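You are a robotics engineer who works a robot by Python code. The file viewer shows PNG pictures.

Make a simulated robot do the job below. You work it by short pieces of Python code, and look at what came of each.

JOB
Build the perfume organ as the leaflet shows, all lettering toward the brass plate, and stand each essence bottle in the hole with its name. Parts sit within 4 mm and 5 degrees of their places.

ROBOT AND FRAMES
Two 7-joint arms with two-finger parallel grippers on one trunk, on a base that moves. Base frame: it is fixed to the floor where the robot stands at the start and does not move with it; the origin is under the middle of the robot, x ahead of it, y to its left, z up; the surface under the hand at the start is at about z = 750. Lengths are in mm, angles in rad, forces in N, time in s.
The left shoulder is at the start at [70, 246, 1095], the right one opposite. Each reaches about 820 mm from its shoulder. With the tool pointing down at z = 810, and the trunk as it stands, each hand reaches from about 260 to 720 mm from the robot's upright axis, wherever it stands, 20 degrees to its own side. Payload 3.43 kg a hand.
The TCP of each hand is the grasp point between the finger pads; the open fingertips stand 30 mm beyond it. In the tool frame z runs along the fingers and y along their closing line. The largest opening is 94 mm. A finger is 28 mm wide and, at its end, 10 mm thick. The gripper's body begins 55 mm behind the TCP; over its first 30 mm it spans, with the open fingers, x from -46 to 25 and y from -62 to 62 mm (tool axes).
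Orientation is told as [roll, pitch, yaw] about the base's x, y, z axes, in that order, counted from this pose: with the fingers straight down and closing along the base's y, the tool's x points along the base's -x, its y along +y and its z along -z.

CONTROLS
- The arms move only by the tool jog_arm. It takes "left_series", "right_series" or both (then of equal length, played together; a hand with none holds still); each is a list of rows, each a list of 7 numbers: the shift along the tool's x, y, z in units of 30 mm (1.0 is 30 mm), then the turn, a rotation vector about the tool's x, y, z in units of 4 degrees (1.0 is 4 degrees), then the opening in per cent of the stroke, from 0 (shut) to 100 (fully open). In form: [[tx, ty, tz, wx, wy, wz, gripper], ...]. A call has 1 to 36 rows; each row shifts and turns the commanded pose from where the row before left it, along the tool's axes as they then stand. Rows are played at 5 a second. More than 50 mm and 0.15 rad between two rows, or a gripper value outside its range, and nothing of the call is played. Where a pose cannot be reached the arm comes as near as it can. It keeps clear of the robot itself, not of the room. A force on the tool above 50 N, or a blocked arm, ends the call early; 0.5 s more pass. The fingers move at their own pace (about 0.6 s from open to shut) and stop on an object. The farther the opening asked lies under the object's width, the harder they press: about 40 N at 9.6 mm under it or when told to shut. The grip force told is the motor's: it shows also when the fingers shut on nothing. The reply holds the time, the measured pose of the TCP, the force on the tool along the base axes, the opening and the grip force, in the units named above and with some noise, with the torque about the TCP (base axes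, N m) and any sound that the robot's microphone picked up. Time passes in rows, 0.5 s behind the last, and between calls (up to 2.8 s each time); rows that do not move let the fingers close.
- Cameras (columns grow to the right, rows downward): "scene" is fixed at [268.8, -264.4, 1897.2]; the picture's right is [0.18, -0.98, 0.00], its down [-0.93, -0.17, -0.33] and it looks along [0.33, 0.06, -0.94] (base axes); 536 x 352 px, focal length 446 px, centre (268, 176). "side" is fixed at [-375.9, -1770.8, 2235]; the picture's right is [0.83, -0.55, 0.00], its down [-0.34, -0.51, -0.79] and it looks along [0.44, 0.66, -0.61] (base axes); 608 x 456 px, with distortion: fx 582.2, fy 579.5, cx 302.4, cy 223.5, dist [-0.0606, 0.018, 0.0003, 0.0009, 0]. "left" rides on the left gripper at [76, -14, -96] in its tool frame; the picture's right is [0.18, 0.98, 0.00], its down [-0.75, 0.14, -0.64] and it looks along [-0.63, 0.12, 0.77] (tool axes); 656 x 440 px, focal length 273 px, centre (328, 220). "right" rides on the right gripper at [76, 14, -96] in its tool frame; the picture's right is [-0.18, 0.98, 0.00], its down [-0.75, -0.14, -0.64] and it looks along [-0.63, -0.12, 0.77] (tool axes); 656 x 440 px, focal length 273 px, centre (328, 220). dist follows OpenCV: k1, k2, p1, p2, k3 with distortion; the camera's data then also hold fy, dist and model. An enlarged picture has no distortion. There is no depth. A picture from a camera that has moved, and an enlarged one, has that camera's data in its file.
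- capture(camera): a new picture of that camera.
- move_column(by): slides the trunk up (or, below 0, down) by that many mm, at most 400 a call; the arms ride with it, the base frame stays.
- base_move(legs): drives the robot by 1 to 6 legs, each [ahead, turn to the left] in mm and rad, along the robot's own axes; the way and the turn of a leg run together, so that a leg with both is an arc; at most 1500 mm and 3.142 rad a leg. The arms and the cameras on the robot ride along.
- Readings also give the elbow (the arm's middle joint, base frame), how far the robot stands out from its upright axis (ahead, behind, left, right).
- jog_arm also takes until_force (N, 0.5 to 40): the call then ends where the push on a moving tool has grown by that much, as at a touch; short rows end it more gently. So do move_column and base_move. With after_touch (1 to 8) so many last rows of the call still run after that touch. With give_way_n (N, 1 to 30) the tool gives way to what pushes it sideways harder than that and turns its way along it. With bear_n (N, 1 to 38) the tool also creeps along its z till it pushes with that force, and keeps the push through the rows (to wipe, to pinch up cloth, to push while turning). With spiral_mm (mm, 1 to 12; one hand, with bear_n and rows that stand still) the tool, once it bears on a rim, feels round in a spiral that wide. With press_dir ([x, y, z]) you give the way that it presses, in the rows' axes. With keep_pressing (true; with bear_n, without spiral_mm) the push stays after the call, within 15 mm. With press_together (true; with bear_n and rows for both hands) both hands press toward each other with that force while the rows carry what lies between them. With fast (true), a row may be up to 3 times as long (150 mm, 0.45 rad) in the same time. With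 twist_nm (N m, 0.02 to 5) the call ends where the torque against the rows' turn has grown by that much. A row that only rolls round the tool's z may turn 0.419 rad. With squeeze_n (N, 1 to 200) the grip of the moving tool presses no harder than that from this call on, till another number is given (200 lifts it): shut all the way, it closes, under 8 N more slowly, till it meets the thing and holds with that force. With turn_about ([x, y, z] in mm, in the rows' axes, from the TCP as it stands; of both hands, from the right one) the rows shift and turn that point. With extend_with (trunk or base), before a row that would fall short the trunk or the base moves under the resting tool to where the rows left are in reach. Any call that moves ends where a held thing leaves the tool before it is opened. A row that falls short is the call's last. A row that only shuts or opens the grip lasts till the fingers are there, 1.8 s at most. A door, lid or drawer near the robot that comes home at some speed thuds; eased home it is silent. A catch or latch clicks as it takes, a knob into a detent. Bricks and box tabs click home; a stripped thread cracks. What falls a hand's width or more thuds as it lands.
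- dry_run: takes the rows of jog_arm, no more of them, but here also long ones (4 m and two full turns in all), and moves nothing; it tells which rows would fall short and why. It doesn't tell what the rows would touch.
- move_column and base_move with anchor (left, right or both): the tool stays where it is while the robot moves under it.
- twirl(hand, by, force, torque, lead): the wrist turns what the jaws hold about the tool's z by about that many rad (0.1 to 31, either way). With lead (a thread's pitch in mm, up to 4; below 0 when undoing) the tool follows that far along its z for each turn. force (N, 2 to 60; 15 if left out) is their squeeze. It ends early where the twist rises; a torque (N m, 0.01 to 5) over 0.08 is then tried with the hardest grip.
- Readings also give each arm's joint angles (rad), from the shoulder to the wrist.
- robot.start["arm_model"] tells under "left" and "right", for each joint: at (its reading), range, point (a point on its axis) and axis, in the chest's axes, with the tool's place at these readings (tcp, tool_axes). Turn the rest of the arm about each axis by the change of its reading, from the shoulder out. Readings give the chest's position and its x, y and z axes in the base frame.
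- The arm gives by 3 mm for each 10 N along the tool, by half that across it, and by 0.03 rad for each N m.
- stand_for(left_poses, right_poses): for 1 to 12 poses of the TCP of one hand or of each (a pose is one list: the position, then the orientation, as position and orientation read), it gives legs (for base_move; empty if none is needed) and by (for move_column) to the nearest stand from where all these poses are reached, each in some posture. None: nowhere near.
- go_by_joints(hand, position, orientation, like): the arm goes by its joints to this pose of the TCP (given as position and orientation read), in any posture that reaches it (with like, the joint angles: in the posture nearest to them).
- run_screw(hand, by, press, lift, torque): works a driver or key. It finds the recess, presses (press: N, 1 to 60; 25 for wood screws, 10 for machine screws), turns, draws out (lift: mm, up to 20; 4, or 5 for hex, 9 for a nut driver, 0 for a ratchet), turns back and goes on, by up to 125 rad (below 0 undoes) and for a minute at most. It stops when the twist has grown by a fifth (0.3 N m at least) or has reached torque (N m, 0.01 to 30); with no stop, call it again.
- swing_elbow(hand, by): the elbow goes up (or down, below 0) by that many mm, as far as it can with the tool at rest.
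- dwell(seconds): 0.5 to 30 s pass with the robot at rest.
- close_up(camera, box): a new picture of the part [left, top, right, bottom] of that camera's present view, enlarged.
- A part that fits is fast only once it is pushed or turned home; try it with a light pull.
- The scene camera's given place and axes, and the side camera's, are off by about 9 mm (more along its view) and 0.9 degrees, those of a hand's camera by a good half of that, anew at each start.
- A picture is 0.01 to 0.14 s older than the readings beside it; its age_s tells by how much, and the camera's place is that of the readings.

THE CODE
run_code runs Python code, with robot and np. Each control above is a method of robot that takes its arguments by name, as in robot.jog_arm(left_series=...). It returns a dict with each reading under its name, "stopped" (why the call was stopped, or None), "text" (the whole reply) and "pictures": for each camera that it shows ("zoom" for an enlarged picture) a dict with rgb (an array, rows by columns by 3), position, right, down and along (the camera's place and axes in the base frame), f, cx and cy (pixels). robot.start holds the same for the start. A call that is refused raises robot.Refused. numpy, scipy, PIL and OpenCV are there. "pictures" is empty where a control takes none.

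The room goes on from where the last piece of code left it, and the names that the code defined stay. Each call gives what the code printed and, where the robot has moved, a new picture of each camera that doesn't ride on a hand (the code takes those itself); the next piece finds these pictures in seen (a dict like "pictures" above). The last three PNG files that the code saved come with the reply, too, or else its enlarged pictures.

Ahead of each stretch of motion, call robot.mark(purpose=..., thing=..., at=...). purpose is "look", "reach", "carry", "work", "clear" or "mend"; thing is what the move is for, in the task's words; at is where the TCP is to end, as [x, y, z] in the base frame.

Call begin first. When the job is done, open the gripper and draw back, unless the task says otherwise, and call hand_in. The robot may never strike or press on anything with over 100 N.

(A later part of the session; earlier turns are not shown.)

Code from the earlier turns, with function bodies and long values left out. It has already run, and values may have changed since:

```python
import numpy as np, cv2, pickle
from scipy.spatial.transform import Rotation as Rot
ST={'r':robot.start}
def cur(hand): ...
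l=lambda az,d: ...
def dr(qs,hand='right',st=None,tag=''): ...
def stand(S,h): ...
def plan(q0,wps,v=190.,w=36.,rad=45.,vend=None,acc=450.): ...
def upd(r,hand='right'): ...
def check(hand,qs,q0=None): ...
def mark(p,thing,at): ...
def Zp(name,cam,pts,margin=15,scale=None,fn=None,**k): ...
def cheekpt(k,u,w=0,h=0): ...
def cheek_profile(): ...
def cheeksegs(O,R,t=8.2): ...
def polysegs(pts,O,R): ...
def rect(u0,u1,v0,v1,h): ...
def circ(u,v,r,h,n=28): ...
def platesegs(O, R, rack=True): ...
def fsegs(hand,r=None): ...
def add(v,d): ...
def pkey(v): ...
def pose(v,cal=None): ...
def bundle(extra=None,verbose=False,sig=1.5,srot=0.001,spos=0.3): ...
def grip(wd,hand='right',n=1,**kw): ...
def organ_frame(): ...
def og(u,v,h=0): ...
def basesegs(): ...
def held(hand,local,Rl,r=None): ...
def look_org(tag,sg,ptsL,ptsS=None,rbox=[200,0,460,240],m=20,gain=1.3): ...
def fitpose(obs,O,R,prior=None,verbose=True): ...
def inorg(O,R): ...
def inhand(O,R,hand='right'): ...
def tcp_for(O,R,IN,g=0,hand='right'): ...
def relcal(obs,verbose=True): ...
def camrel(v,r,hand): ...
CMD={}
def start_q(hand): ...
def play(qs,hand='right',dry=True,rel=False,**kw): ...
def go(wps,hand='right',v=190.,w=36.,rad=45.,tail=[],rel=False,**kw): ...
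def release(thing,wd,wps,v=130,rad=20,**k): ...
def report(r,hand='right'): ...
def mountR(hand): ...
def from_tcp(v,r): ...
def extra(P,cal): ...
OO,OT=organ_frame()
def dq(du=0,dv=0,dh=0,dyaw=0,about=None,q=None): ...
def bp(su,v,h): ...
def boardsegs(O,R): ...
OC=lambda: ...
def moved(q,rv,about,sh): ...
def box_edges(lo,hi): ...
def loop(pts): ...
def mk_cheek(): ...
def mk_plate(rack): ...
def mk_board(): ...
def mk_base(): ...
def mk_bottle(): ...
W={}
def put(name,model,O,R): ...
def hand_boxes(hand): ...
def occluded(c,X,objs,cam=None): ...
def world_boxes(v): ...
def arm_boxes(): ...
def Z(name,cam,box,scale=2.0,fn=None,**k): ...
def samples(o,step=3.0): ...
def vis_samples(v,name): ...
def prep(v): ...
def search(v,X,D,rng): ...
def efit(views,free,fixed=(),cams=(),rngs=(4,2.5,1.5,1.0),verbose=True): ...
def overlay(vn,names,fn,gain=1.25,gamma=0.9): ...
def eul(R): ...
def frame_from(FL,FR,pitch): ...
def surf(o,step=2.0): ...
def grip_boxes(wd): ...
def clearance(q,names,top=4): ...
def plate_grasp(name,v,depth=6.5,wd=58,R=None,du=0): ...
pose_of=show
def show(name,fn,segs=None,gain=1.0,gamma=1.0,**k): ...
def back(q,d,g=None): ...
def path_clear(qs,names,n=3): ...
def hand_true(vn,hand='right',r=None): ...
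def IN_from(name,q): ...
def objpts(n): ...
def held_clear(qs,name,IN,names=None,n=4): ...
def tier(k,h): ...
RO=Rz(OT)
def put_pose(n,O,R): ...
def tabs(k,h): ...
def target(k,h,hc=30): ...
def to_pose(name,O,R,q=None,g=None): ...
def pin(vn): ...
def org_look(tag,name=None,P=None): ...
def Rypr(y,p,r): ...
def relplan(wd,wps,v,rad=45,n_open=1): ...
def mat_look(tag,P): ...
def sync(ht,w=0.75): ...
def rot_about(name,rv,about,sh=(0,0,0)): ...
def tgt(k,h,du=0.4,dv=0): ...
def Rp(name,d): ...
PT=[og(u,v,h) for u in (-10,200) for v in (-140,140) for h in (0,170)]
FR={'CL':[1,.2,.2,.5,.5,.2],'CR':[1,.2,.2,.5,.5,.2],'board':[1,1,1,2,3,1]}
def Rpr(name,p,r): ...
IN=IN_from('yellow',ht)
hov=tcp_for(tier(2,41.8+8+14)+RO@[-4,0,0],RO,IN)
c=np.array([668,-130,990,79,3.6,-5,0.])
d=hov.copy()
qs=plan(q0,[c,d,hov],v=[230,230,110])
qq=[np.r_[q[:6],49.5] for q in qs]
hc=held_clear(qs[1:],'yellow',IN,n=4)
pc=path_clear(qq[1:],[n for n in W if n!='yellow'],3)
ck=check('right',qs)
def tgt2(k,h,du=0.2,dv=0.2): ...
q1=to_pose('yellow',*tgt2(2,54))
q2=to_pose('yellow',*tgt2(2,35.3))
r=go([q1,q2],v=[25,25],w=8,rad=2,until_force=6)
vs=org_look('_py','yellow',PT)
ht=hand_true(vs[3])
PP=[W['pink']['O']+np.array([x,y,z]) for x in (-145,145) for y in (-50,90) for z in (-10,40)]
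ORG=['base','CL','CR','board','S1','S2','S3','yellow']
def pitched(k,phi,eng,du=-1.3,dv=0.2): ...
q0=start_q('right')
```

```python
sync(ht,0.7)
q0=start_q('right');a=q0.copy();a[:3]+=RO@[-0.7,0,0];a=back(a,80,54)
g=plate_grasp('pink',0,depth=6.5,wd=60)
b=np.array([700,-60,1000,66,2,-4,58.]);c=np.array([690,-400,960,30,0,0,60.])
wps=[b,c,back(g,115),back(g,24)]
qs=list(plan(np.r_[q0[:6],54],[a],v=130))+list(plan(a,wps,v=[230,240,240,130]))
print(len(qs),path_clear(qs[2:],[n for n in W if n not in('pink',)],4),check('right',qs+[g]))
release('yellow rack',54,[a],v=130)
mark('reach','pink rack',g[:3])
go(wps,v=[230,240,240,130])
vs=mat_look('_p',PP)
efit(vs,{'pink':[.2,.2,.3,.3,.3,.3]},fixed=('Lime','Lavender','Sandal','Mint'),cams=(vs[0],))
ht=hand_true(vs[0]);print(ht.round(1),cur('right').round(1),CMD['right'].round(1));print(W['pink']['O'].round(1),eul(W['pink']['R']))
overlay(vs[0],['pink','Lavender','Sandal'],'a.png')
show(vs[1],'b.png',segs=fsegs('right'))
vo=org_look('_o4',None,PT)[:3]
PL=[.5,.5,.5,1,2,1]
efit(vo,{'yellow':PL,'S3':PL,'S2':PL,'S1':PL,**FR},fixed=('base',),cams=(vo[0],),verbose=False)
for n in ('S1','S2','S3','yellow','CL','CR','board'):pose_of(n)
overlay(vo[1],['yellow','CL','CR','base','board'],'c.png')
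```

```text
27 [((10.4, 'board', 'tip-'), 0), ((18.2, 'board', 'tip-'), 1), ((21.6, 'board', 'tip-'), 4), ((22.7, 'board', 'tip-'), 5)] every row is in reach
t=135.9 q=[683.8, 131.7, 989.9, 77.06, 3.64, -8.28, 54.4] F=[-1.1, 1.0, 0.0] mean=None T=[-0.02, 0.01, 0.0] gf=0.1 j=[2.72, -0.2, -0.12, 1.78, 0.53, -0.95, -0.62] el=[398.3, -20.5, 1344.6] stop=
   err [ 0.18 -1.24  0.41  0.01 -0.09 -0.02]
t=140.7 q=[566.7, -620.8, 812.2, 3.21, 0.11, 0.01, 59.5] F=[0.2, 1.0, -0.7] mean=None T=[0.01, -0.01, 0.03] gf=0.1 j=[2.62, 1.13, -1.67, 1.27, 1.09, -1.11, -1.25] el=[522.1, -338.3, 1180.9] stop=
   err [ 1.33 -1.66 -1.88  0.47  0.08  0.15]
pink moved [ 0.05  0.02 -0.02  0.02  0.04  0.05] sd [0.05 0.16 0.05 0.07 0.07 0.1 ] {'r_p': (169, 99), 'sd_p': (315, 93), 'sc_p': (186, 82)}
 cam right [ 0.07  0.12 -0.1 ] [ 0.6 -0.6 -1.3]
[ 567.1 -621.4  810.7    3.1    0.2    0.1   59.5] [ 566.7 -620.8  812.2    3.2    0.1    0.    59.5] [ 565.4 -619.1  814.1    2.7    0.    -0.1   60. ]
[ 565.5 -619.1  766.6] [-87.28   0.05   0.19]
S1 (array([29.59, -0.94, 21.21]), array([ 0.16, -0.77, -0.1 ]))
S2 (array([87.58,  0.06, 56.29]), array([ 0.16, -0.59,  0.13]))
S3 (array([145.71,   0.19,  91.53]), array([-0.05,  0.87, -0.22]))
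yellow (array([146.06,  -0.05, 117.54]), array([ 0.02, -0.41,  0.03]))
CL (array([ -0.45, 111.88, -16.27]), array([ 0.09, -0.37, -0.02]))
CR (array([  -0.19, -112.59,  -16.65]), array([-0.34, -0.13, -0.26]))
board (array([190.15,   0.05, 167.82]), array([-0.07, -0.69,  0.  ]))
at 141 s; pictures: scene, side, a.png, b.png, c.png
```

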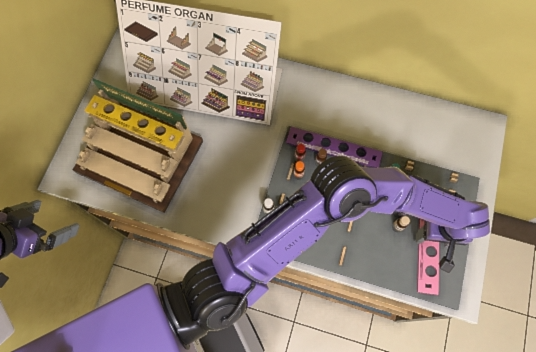

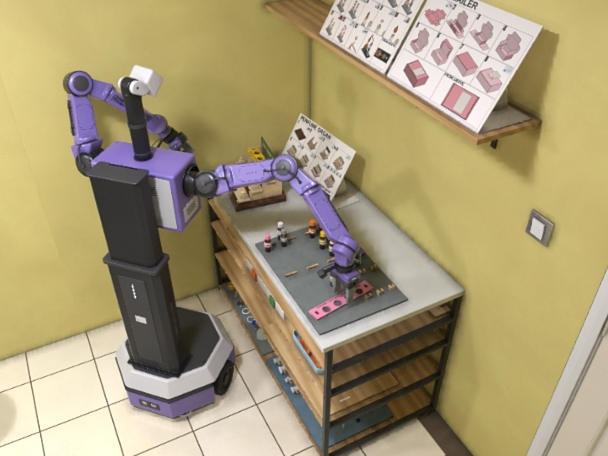

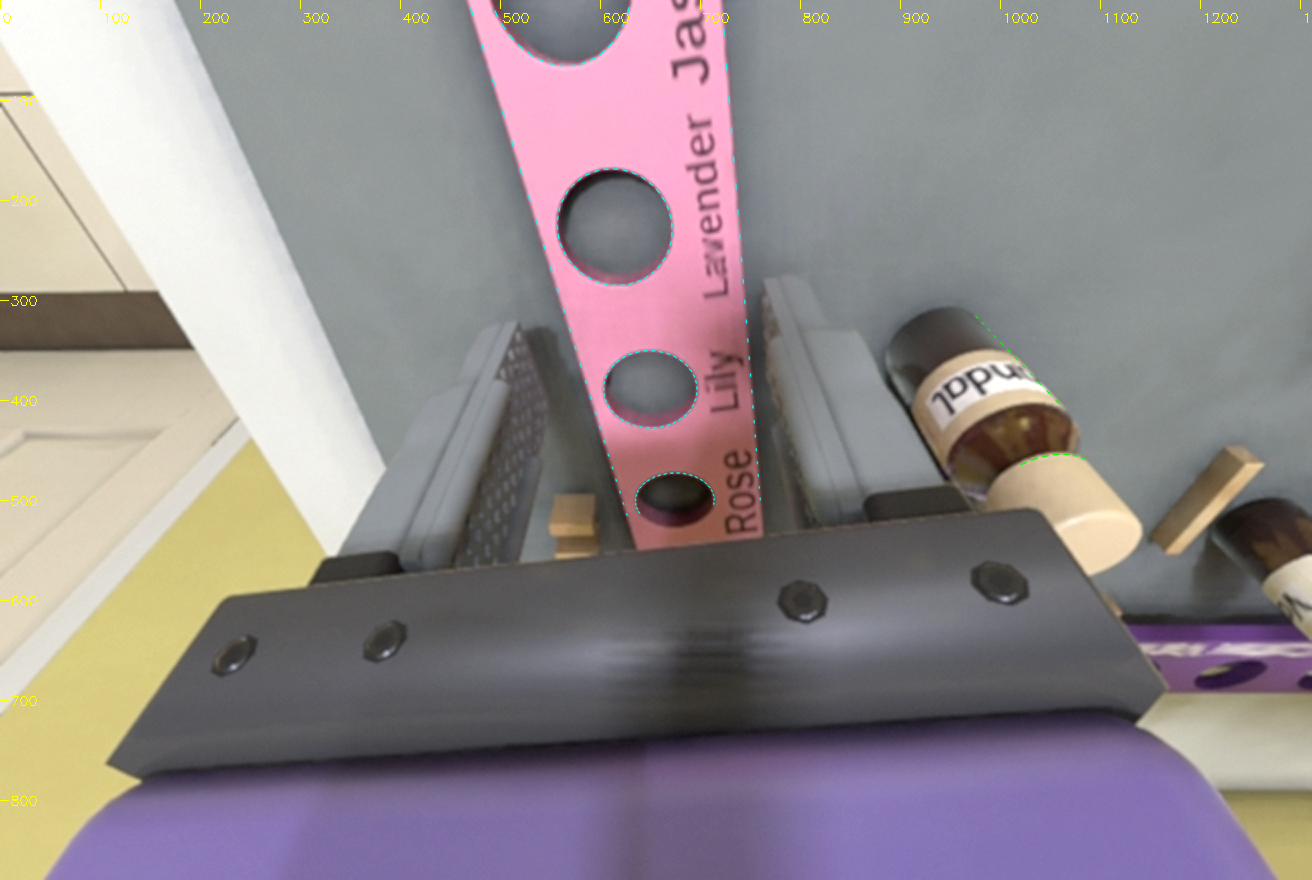

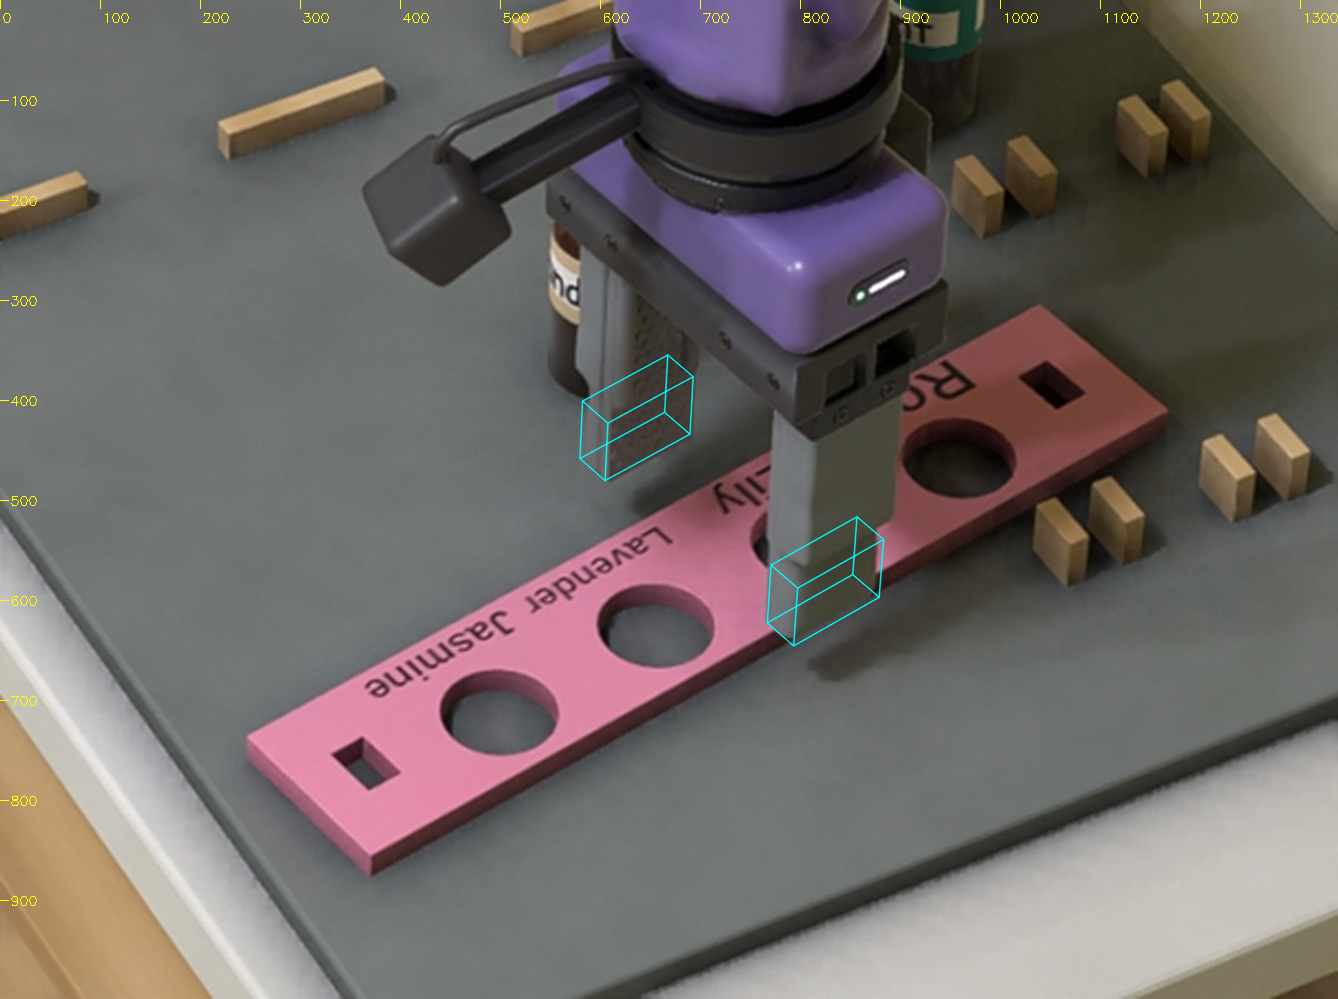

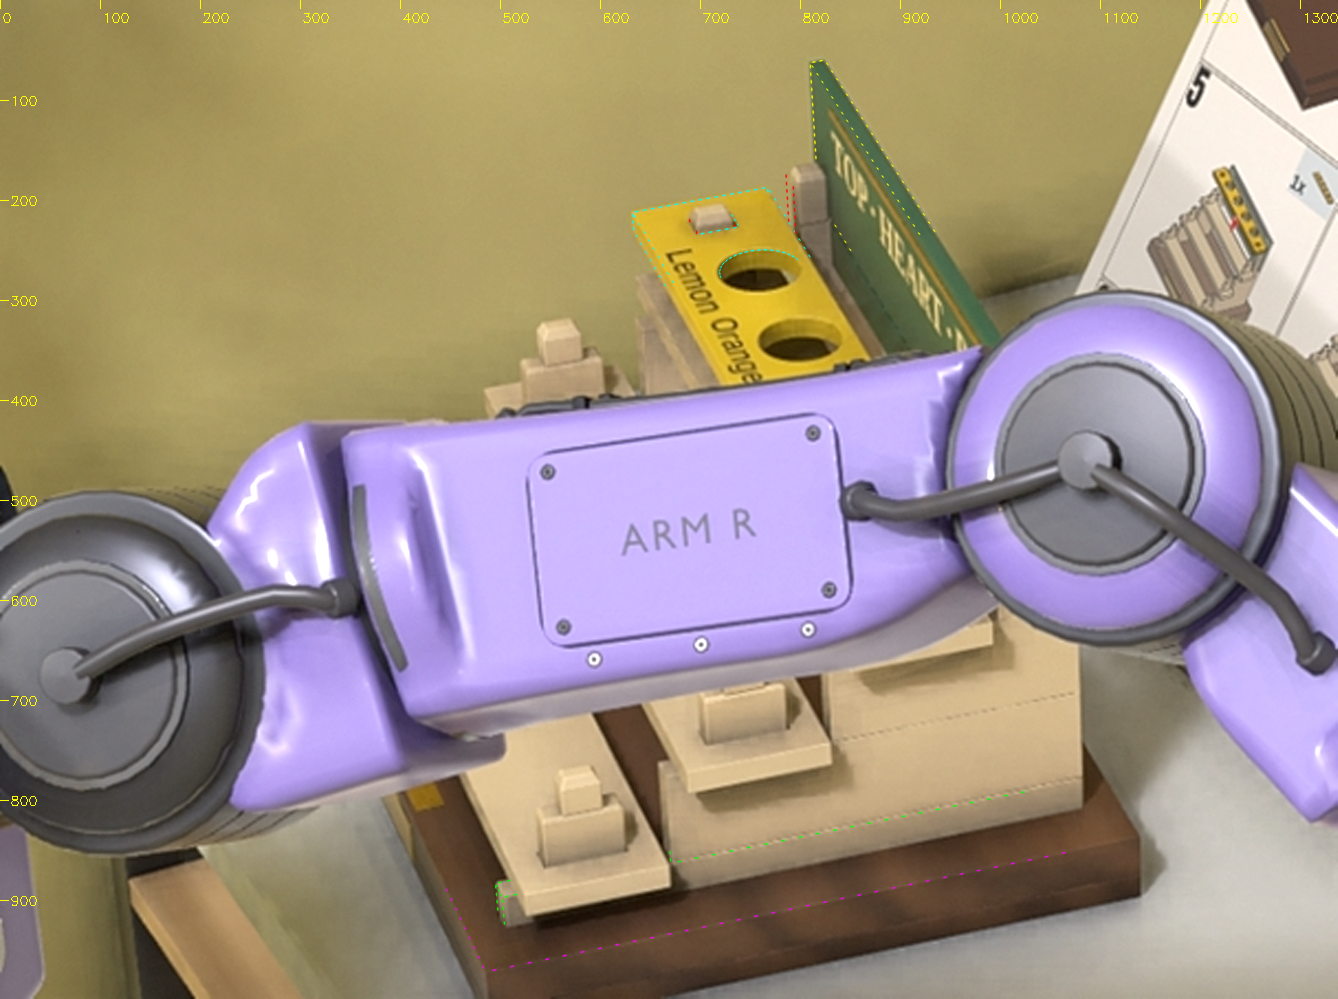

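```python
sync(ht,0.85)
g=plate_grasp('pink',0,depth=6.6,wd=60)
r=go([back(g,15),g],v=60,rad=5,until_force=5)
print(r['stopped'])
grip(0)
vs=mat_look('_pg',PP)
efit(vs,{'pink':[.5,.5,1,1,1,.5]},fixed=('Lime','Lavender','Sandal','Mint','purple'),cams=(vs[0],))
ht=hand_true(vs[0]);print(ht.round(1),cur('right').round(1),CMD['right'].round(1));print(W['pink']['O'].round(1),eul(W['pink']['R']))
IN=IN_from('pink',ht);print(IN[0].round(2),IN[1].round(3))
overlay(vs[0],['pink','Lavender','Sandal'],'a.png')
sync(ht,0.5)
q0=start_q('right')
fin=tcp_for(*pitched(1,14,4.5),IN)
hov=fin.copy();hov[:3]+=RO@[-4,0,17]
a=q0.copy();a[:3]+=[0,0,30]
b=q0.copy();b[:3]=[585,-605,905];b[3]+=4
for cx in (690,740):
    c=np.array([cx,-380,965,42,0,0,0.]);c2=np.array([cx,-90,1000,72,-1,-4,0.])
    d=hov.copy();d[:3]+=RO@[-14,0,62]
    qs=plan(q0,[a,b,c,c2,d,hov],v=[100,180,230,230,230,110])
    qq=[np.r_[q[:6],49] for q in qs]
    print(hov.round(1),len(qs),held_clear(qs[1:],'pink',IN,n=4),path_clear(qq[1:],[n for n in W if n!='pink'],3),check('right',qs))
```

```text
t=142.1 q=[564.7, -618.8, 792.6, 2.64, 0.08, -0.57, 59.5] F=[-0.6, 0.3, 0.7] mean=None T=[0.0, -0.01, -0.01] gf=0.1 j=[2.62, 1.16, -1.64, 1.26, 1.09, -1.06, -1.26] el=[523.3, -342.1, 1170.0] stop=
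   err [-0.75  0.35  2.58 -0.08  0.03 -0.38]
None
t=143.1 q=[564.2, -619.3, 792.2, 2.64, 0.2, -0.56, 49.4] F=[-0.7, 0.3, 0.4] mean=[0.33, 0.04, 0.63] T=[0.03, -0.11, 0.05] gf=39.4 j=[2.62, 1.17, -1.65, 1.26, 1.09, -1.07, -1.26] el=[523.7, -346.8, 1170.6] stop=
pink moved [ 0.01 -0.01  0.01  0.6  -0.55  0.  ] sd [0.06 0.24 0.06 0.08 0.08 0.11] {'r_pg': (128, 98), 'sd_pg': (299, 93), 'sc_pg': (165, 80)}
 cam right [ 0.03  0.02 -0.07] [ 1.3 -0.6 -2.5]
[ 565.5 -619.9  789.7    2.6    0.2   -0.5   49.4] [ 564.2 -619.3  792.2    2.6    0.2   -0.6   49.4] [ 565.5 -619.2  790.     2.7    0.1   -0.2   60. ]
[ 565.  -619.8  766.6] [-87.28   0.04   0.2 ]
[ 0.66  0.1  23.07] [[-0.003 -1.    -0.006]
 [-1.     0.003  0.003]
 [-0.003  0.006 -1.   ]]
[638.6 191.8 907.2  76.2  -2.9 -13.5   0. ] 26 [(11.6, 'CL', 24), (12.3, 'CR', 24), (14.0, 'yellow', 24), (20.2, 'S3', 24)] [((5.2, 'yellow', 'tip-'), 24), ((7.1, 'yellow', 'tip-'), 23), ((25.3, 'yellow', 'tip-'), 22)] every row is in reach
[638.6 191.8 907.2  76.2  -2.9 -13.5   0. ] 26 [(11.6, 'CL', 24), (12.3, 'CR', 24), (14.0, 'yellow', 24), (15.1, 'board', 17)] [((5.2, 'yellow', 'tip-'), 24), ((7.4, 'yellow', 'tip-'), 23), ((16.4, 'board', 'tip-'), 18)] right hand would fall short: row 23 (row 23: the arm would meet the robot's body; short by 11.0 mm and 0.0 rad; another posture of the arm reaches the last pose; with extend_with the robot looks for a place from which the rows are in reach)
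at 143 s; pictures: scene, side, a.png
```

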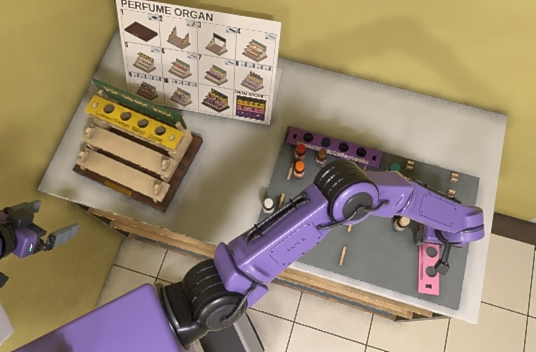

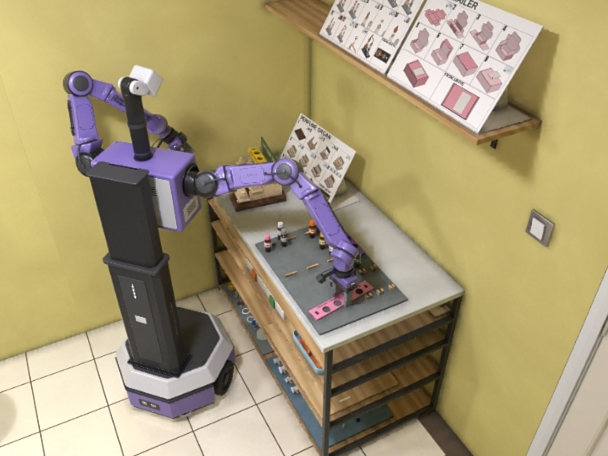

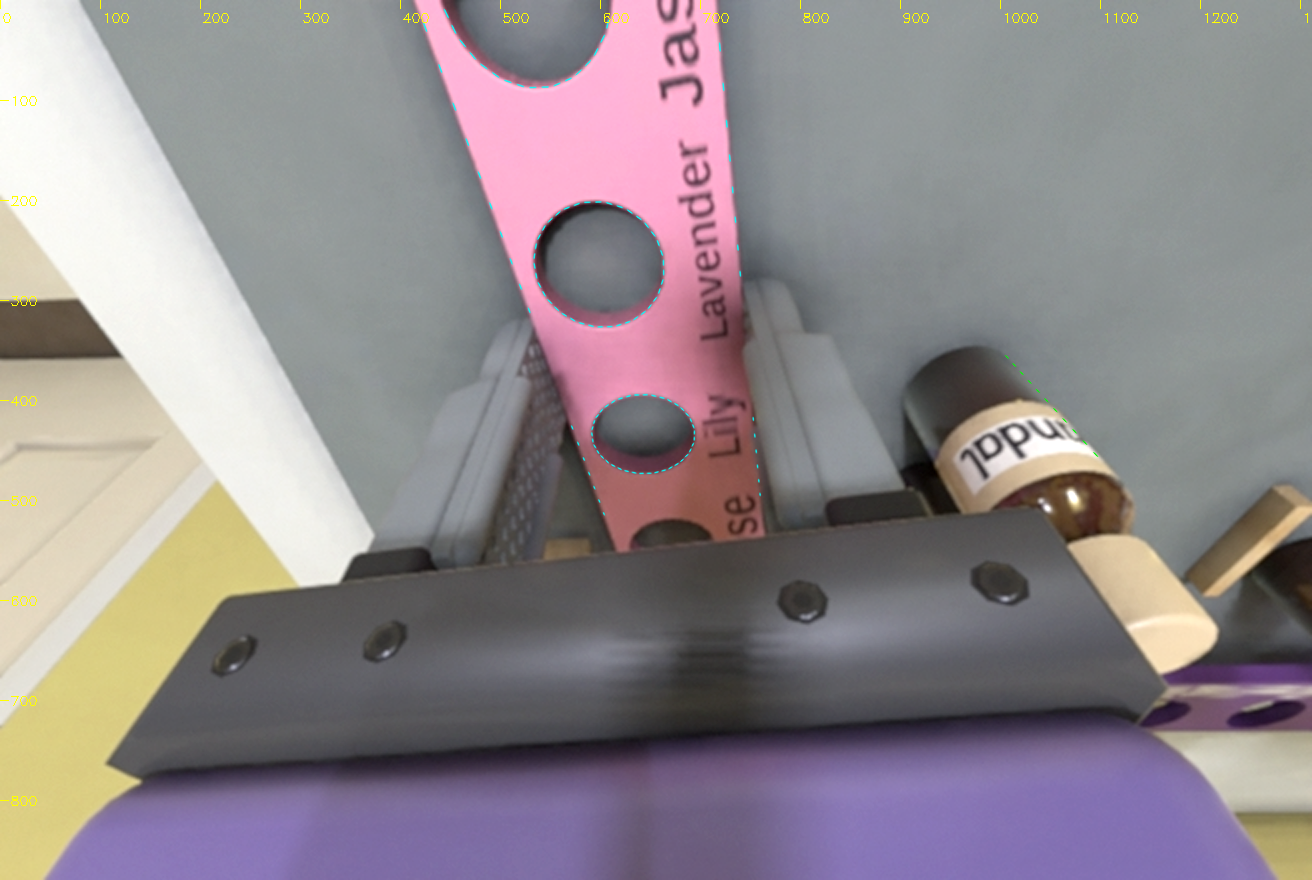

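```python
hov=fin.copy();hov[:3]+=RO@[-6,0,17]
c=np.array([685,-380,965,42,0,0,0.]);c2=np.array([680,-90,1000,72,-1,-4,0.])
d=hov.copy();d[:3]+=RO@[-14,0,62]
qs=plan(q0,[a,b,c,c2,d,hov],v=[100,180,230,230,230,110])
qq=[np.r_[q[:6],49] for q in qs]
ck=check('right',list(qs)+[fin,back(fin,40)])
print(len(qs),held_clear(qs[1:],'pink',IN,n=4),path_clear(qq[1:],[n for n in W if n!='pink'],3),ck)
assert 'every row' in ck
mark('carry','pink rack',fin[:3])
play(qs)
vs=org_look('_hp','pink',PT);W['pink']['O'][2]-=1.2
pose_of('pink')
efit(vs,{'pink':[2,2,1,2,2,2]},fixed=('base','CL','CR','board','S1','S2','S3','yellow'),cams=(vs[0],vs[3]),rngs=(6,4,2.5,1.5,1))
pose_of('pink');ht=hand_true(vs[3]);print(ht.round(1),CMD['right'].round(1));print(inorg(*pitched(1,14,4.5)))
overlay(vs[0],['pink','CL','CR','base','S1'],'a.png');overlay(vs[1],['pink','CL','CR','base','S1'],'b.png');overlay(vs[3],['pink','CL','CR','yellow','S3'],'c.png')
```

```text
26 [(12.1, 'CL', 24), (12.8, 'CR', 24), (16.0, 'yellow', 24), (21.5, 'S3', 24)] [((7.1, 'yellow', 'tip-'), 24), ((9.1, 'yellow', 'tip-'), 23), ((26.2, 'yellow', 'tip-'), 22)] every row is in reach
t=148.4 q=[646.4, 76.9, 982.2, 74.45, -2.98, -9.64, 0.1] F=[-0.2, -1.2, 0.1] mean=None T=[0.01, 0.0, 0.03] gf=28.6 j=[2.84, -0.3, -0.14, 2.0, 0.5, -0.91, -0.61] el=[354.2, -18.9, 1348.2] stop=stopped in row 23 (right hand): the held thing left the tool; the commanded pose is now the measured one
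   err [ 0.    0.    0.   -1.56 -0.14  3.45]
pink (array([ 114.28, -110.24,  182.85]), array([ -0.8 , -10.23,  -1.57]))
pink moved [ 0.91 -1.44  0.15  0.76  0.27  0.38] sd [0.09 0.38 0.12 0.14 0.18 0.14] {'l_hp': (122, 58), 'sd_hp': (125, 47), 'sc_hp': (60, 48), 'r_hp': (26, 42)}
 cam right [-0.1  -0.12  0.01] [1.  1.5 0.1]
 cam left [ 0.01  0.21 -0.01] [1.3 0.4 1.4]
pink (array([ 114.97, -109.99,  183.35]), array([  0.08, -11.68,  -1.33]))
[647.5  78.3 982.4  74.5  -3.1  -9.8   0.1] [646.4  76.9 982.2  76.   -2.8 -13.1   0. ]
(array([84.72, -0.15, 92.31]), array([  0.02, -14.  ,   0.18]))
at 149 s; pictures: scene, side, a.png, b.png, c.png
```

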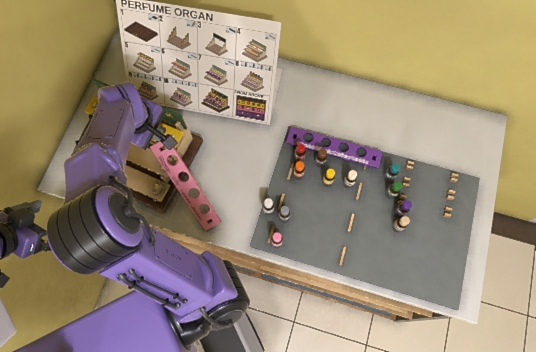

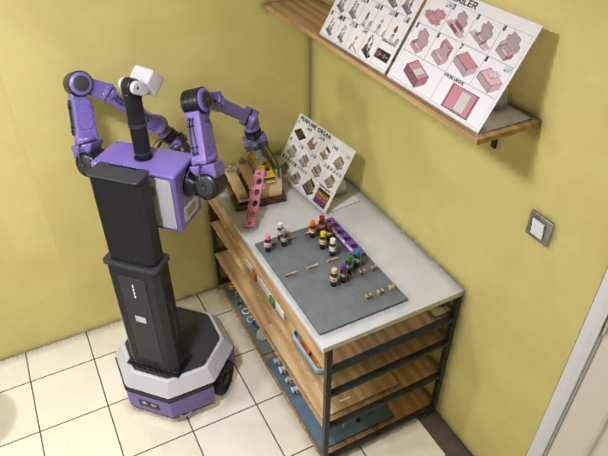

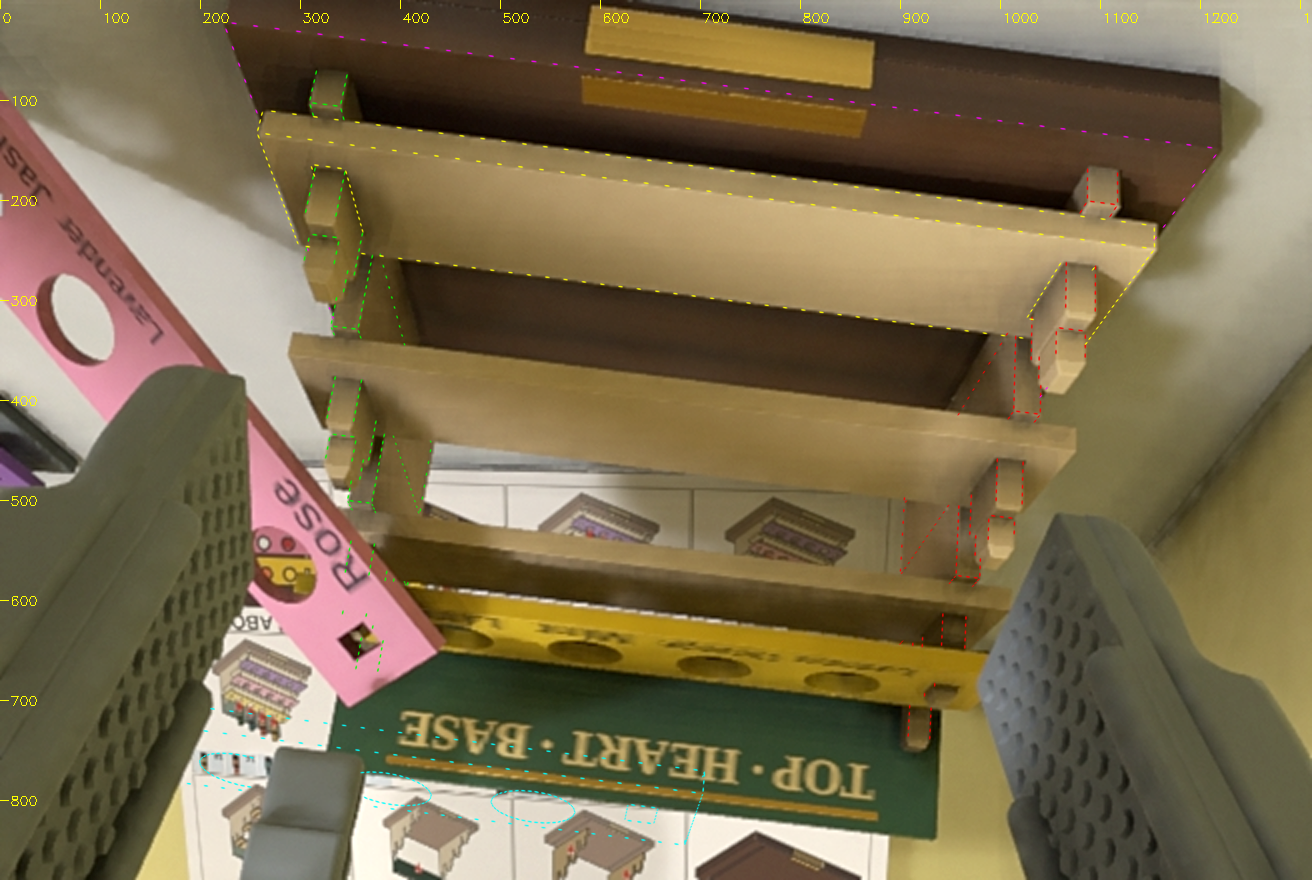

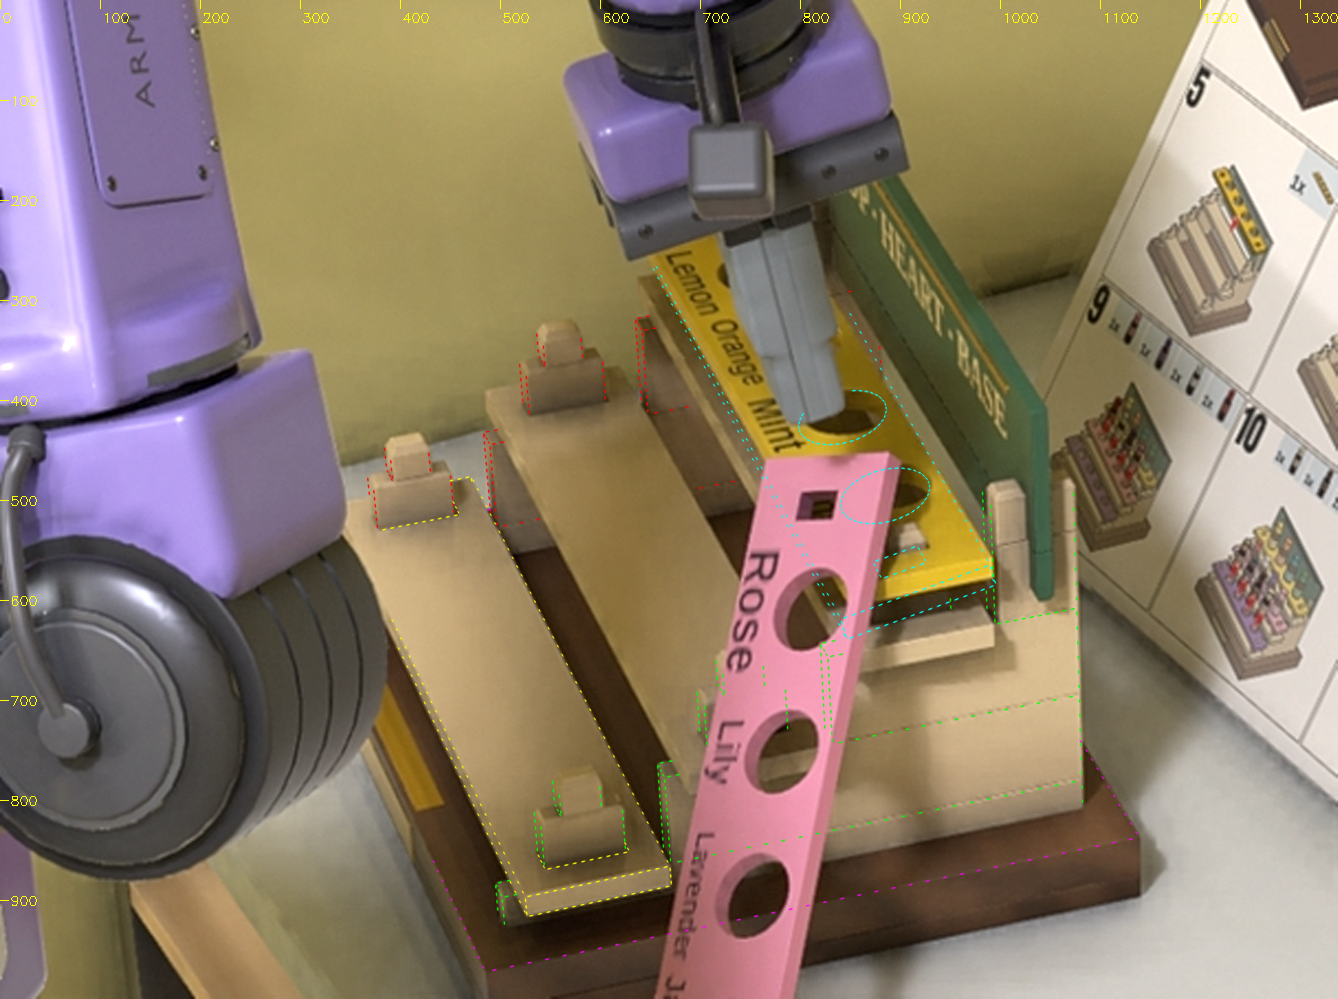

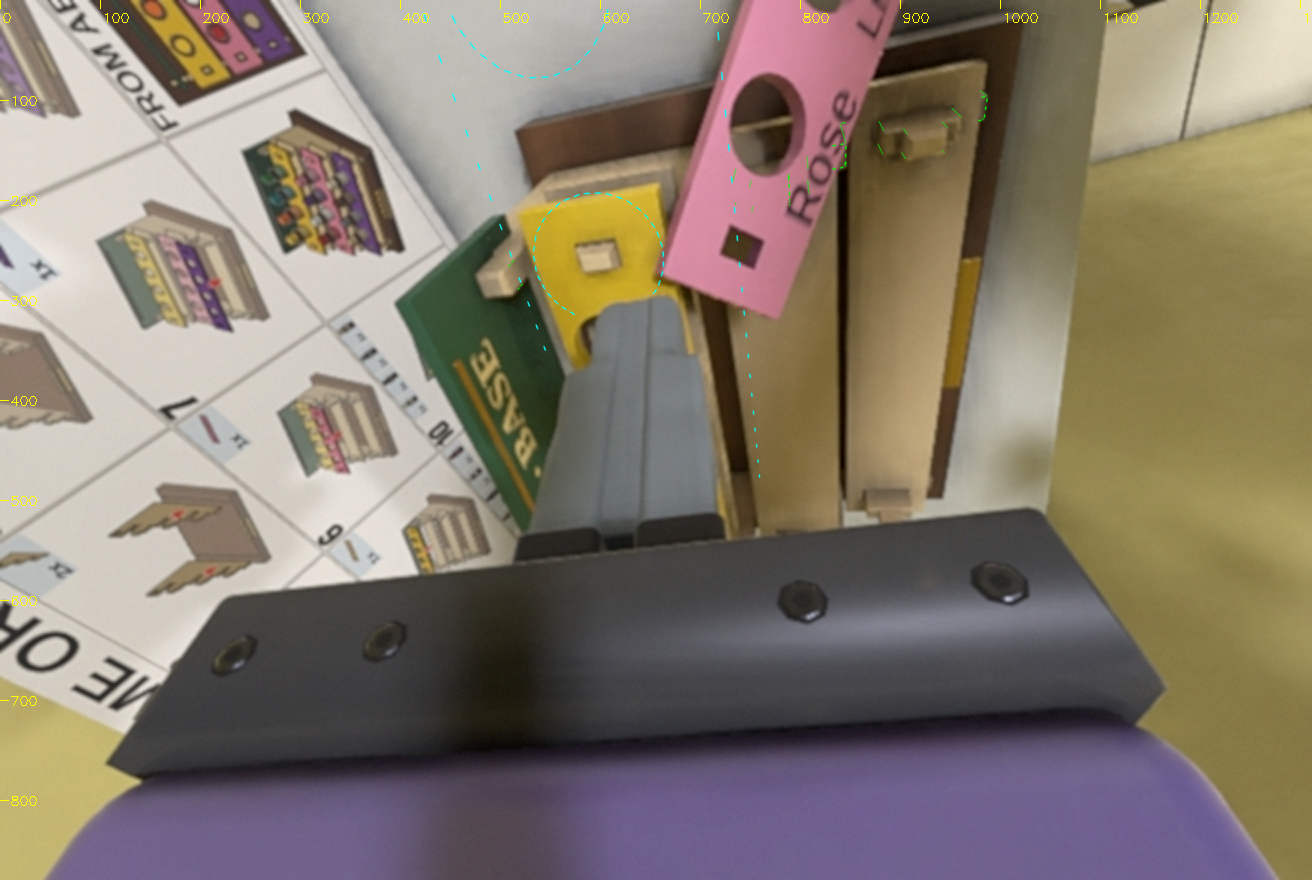

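```python
print(ST['r']['text'])
PK=[np.array([x,y,z]) for x in (470,760) for y in (-140,130) for z in (750,930)]
Zp('sc_f','scene',PK,10,fn='a.png',gain=1.15);Zp('sd_f','side',PK,10,fn='b.png',gain=1.1)
Z('l_f','left',[0,0,656,440],2.0,'c.png',gain=1.2);pin('l_f')
Z('r_f','right',[0,0,656,440],2.0)
```

```text
clock: 148.4
left_position: [405.7, 242.8, 993.9]
left_orientation: [-0.001, -0.612, -0.334]
left_ft_force: [-0.3, -0.1, 0.5]
left_wrist_torque: [0.0, 0.03, 0.0]
left_grip_width: 93.9
left_finger_force: 0.0
left_joint angles: [2.897, 0.269, 0.625, 2.365, -0.323, -0.213, -0.112]
left_elbow: [52.6, 341.0, 1364.5]
right_position: [646.4, 76.9, 982.2]
right_orientation: [-0.176, 0.005, 1.299]
right_ft_force: [-0.2, -1.2, 0.1]
right_wrist_torque: [0.01, 0.0, 0.03]
right_grip_width: 0.1
right_finger_force: 28.6
right_joint angles: [2.843, -0.3, -0.136, 2.002, 0.503, -0.908, -0.607]
right_elbow: [354.2, -18.9, 1348.2]
right joints allow a turn about the tool's z of: [0.0, -3.84]
trunk travel left (down, up): [-675.0, 165.0]
robot x, y, heading: [111.0, 0.2, 0.66]
stands out: [512.0, 272.0, 377.0, 316.0]
chest position: [112.7, -2.8, 1095.1]
chest axes: [[0.7889, 0.6146, 0.0011], [-0.6146, 0.7889, 0.0018], [0.0003, -0.0021, 1.0]]
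stopped in row 23 (right hand): the held thing left the tool; the commanded pose is now the measured one
at 150 s; pictures: a.png, b.png, c.png
```

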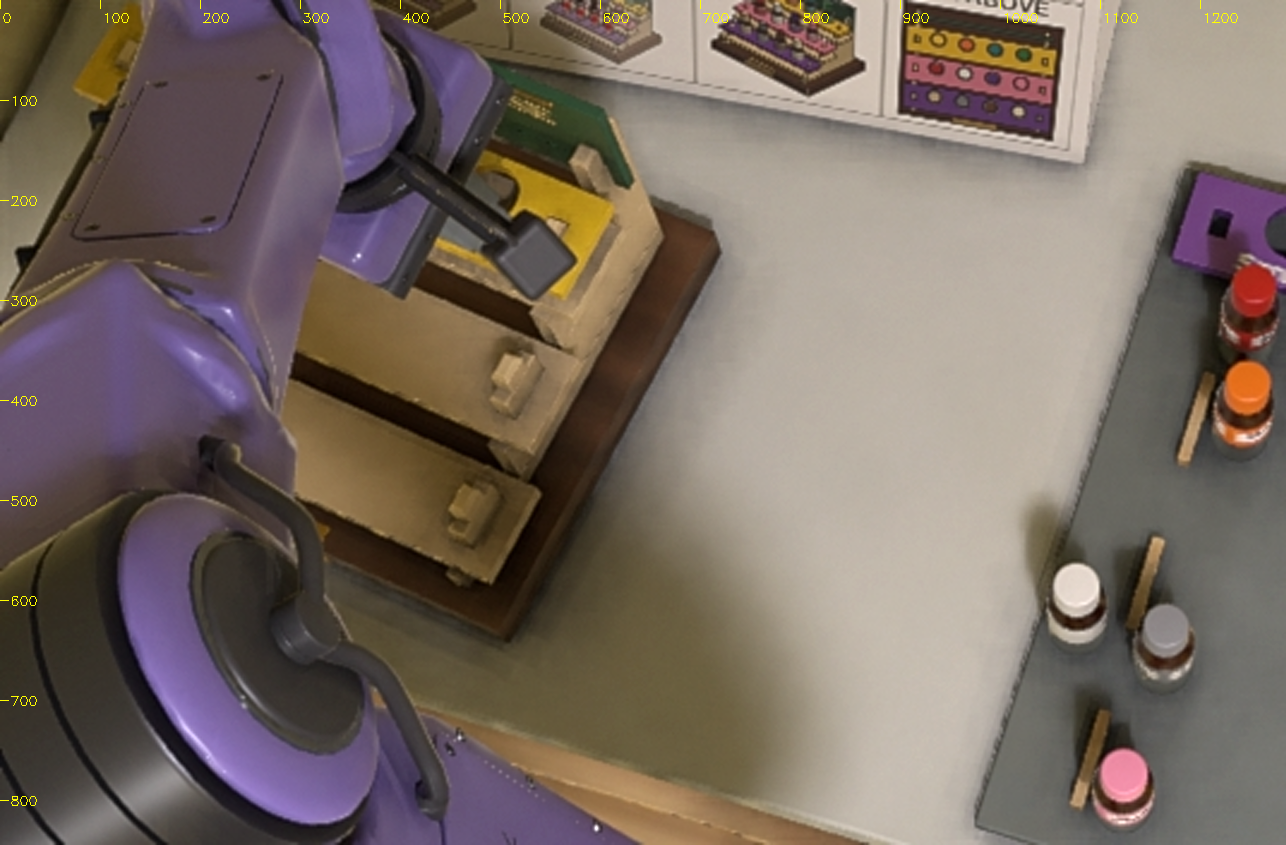

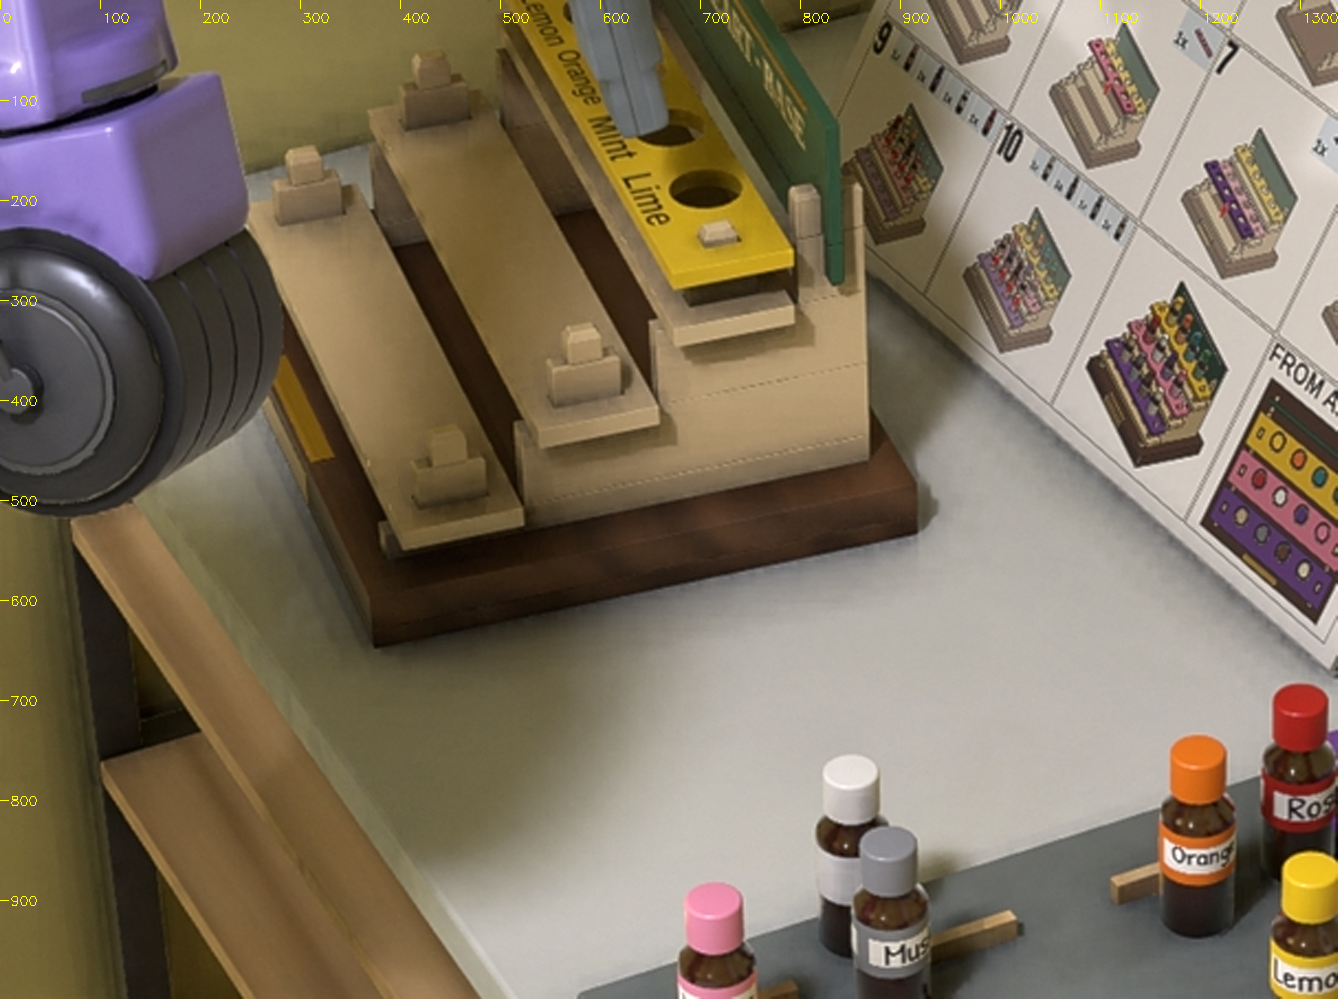

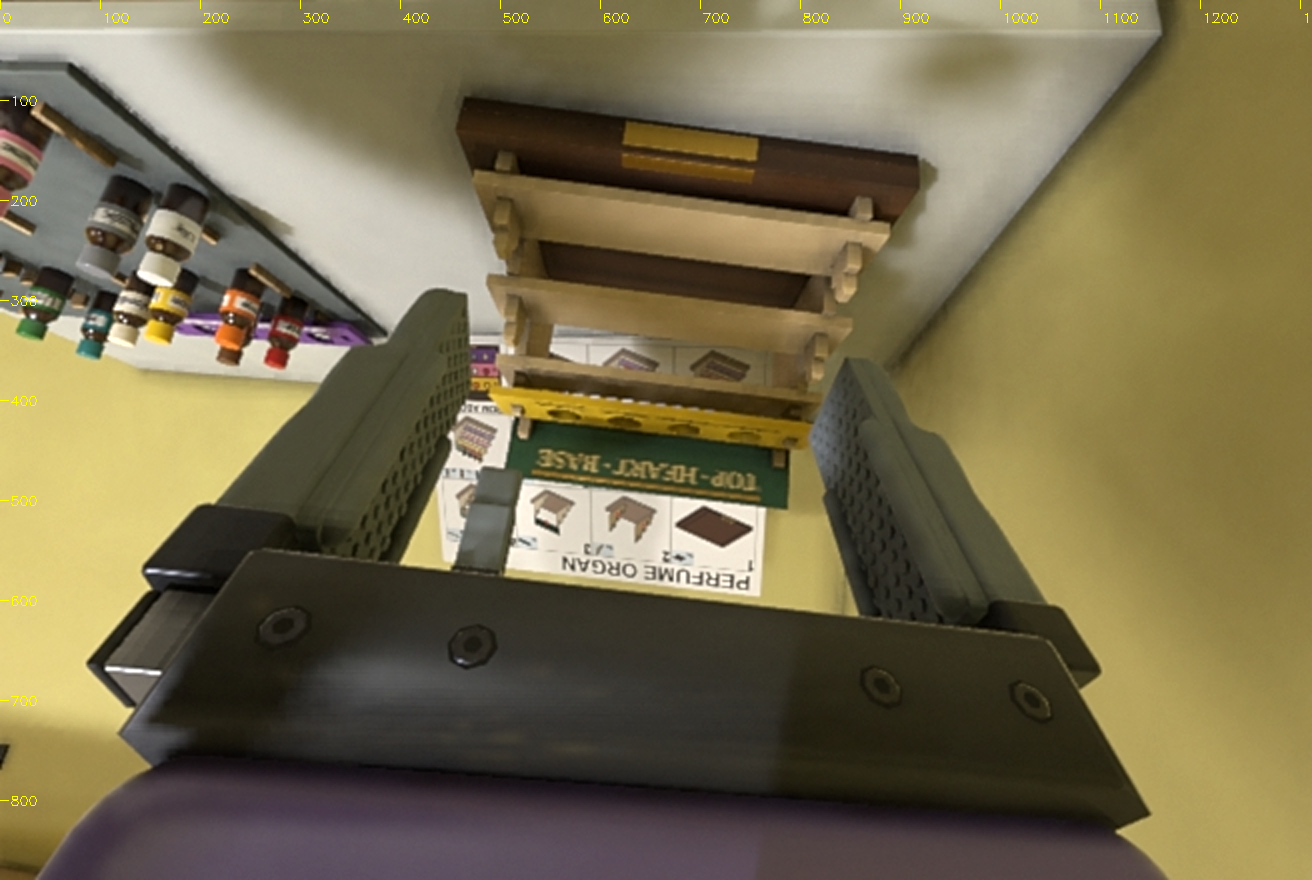

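```python
Z('sd_f2','side',[60,170,400,425],4.0,'a.png',gain=1.15)
Z('sc_f2','scene',[0,150,330,352],4.0,'b.png',gain=1.2)
Z('r_f','right',[0,0,656,440],2.0,'c.png',gain=1.1)
```

```text
at 150 s; pictures: c.png
```

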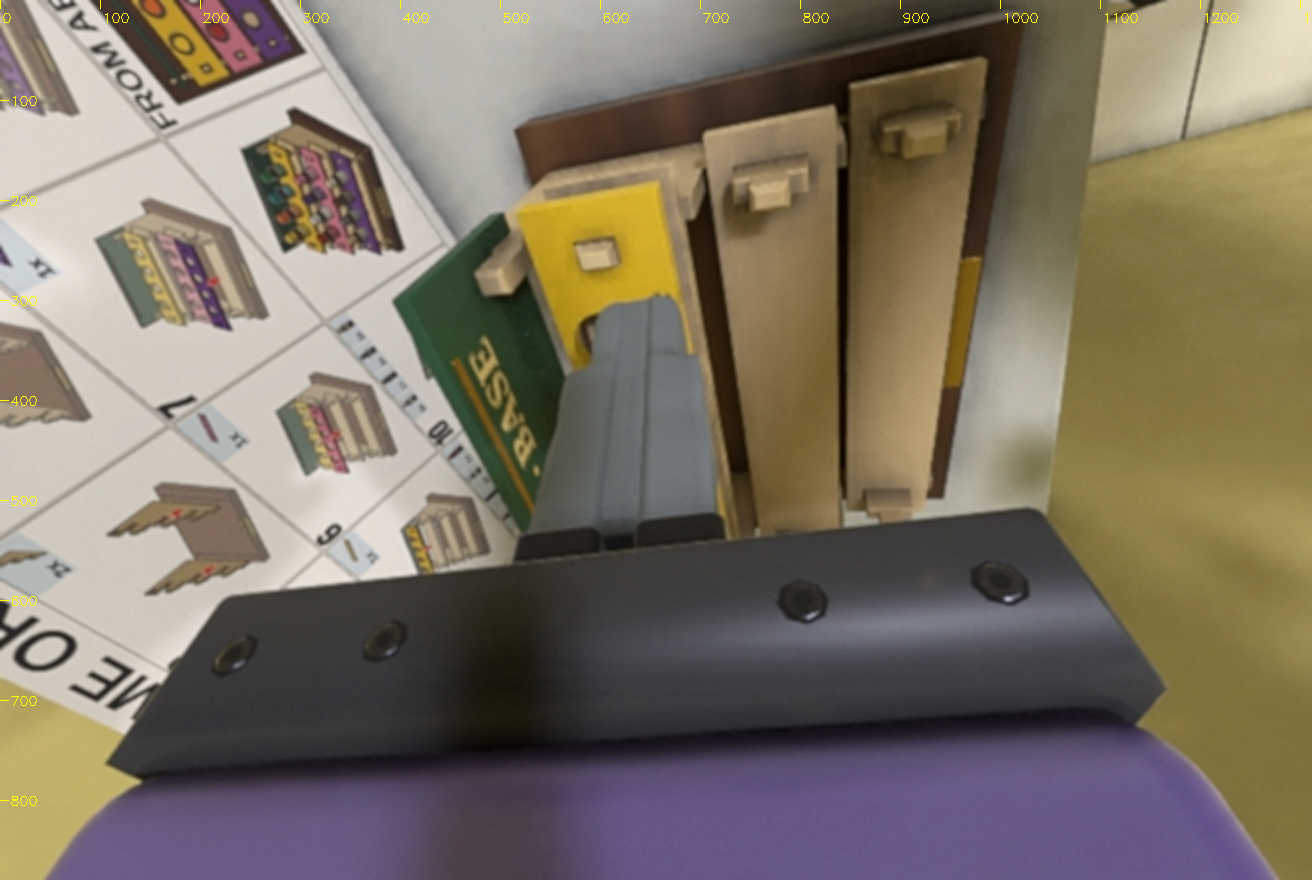

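```python
Z('sd_f2','side',[60,170,400,425],2.0,'a.png',gain=1.15)
Z('sc_f2','scene',[0,135,330,352],2.0,'b.png',gain=1.2)
```

```text
at 150 s; pictures: a.png, b.png
```

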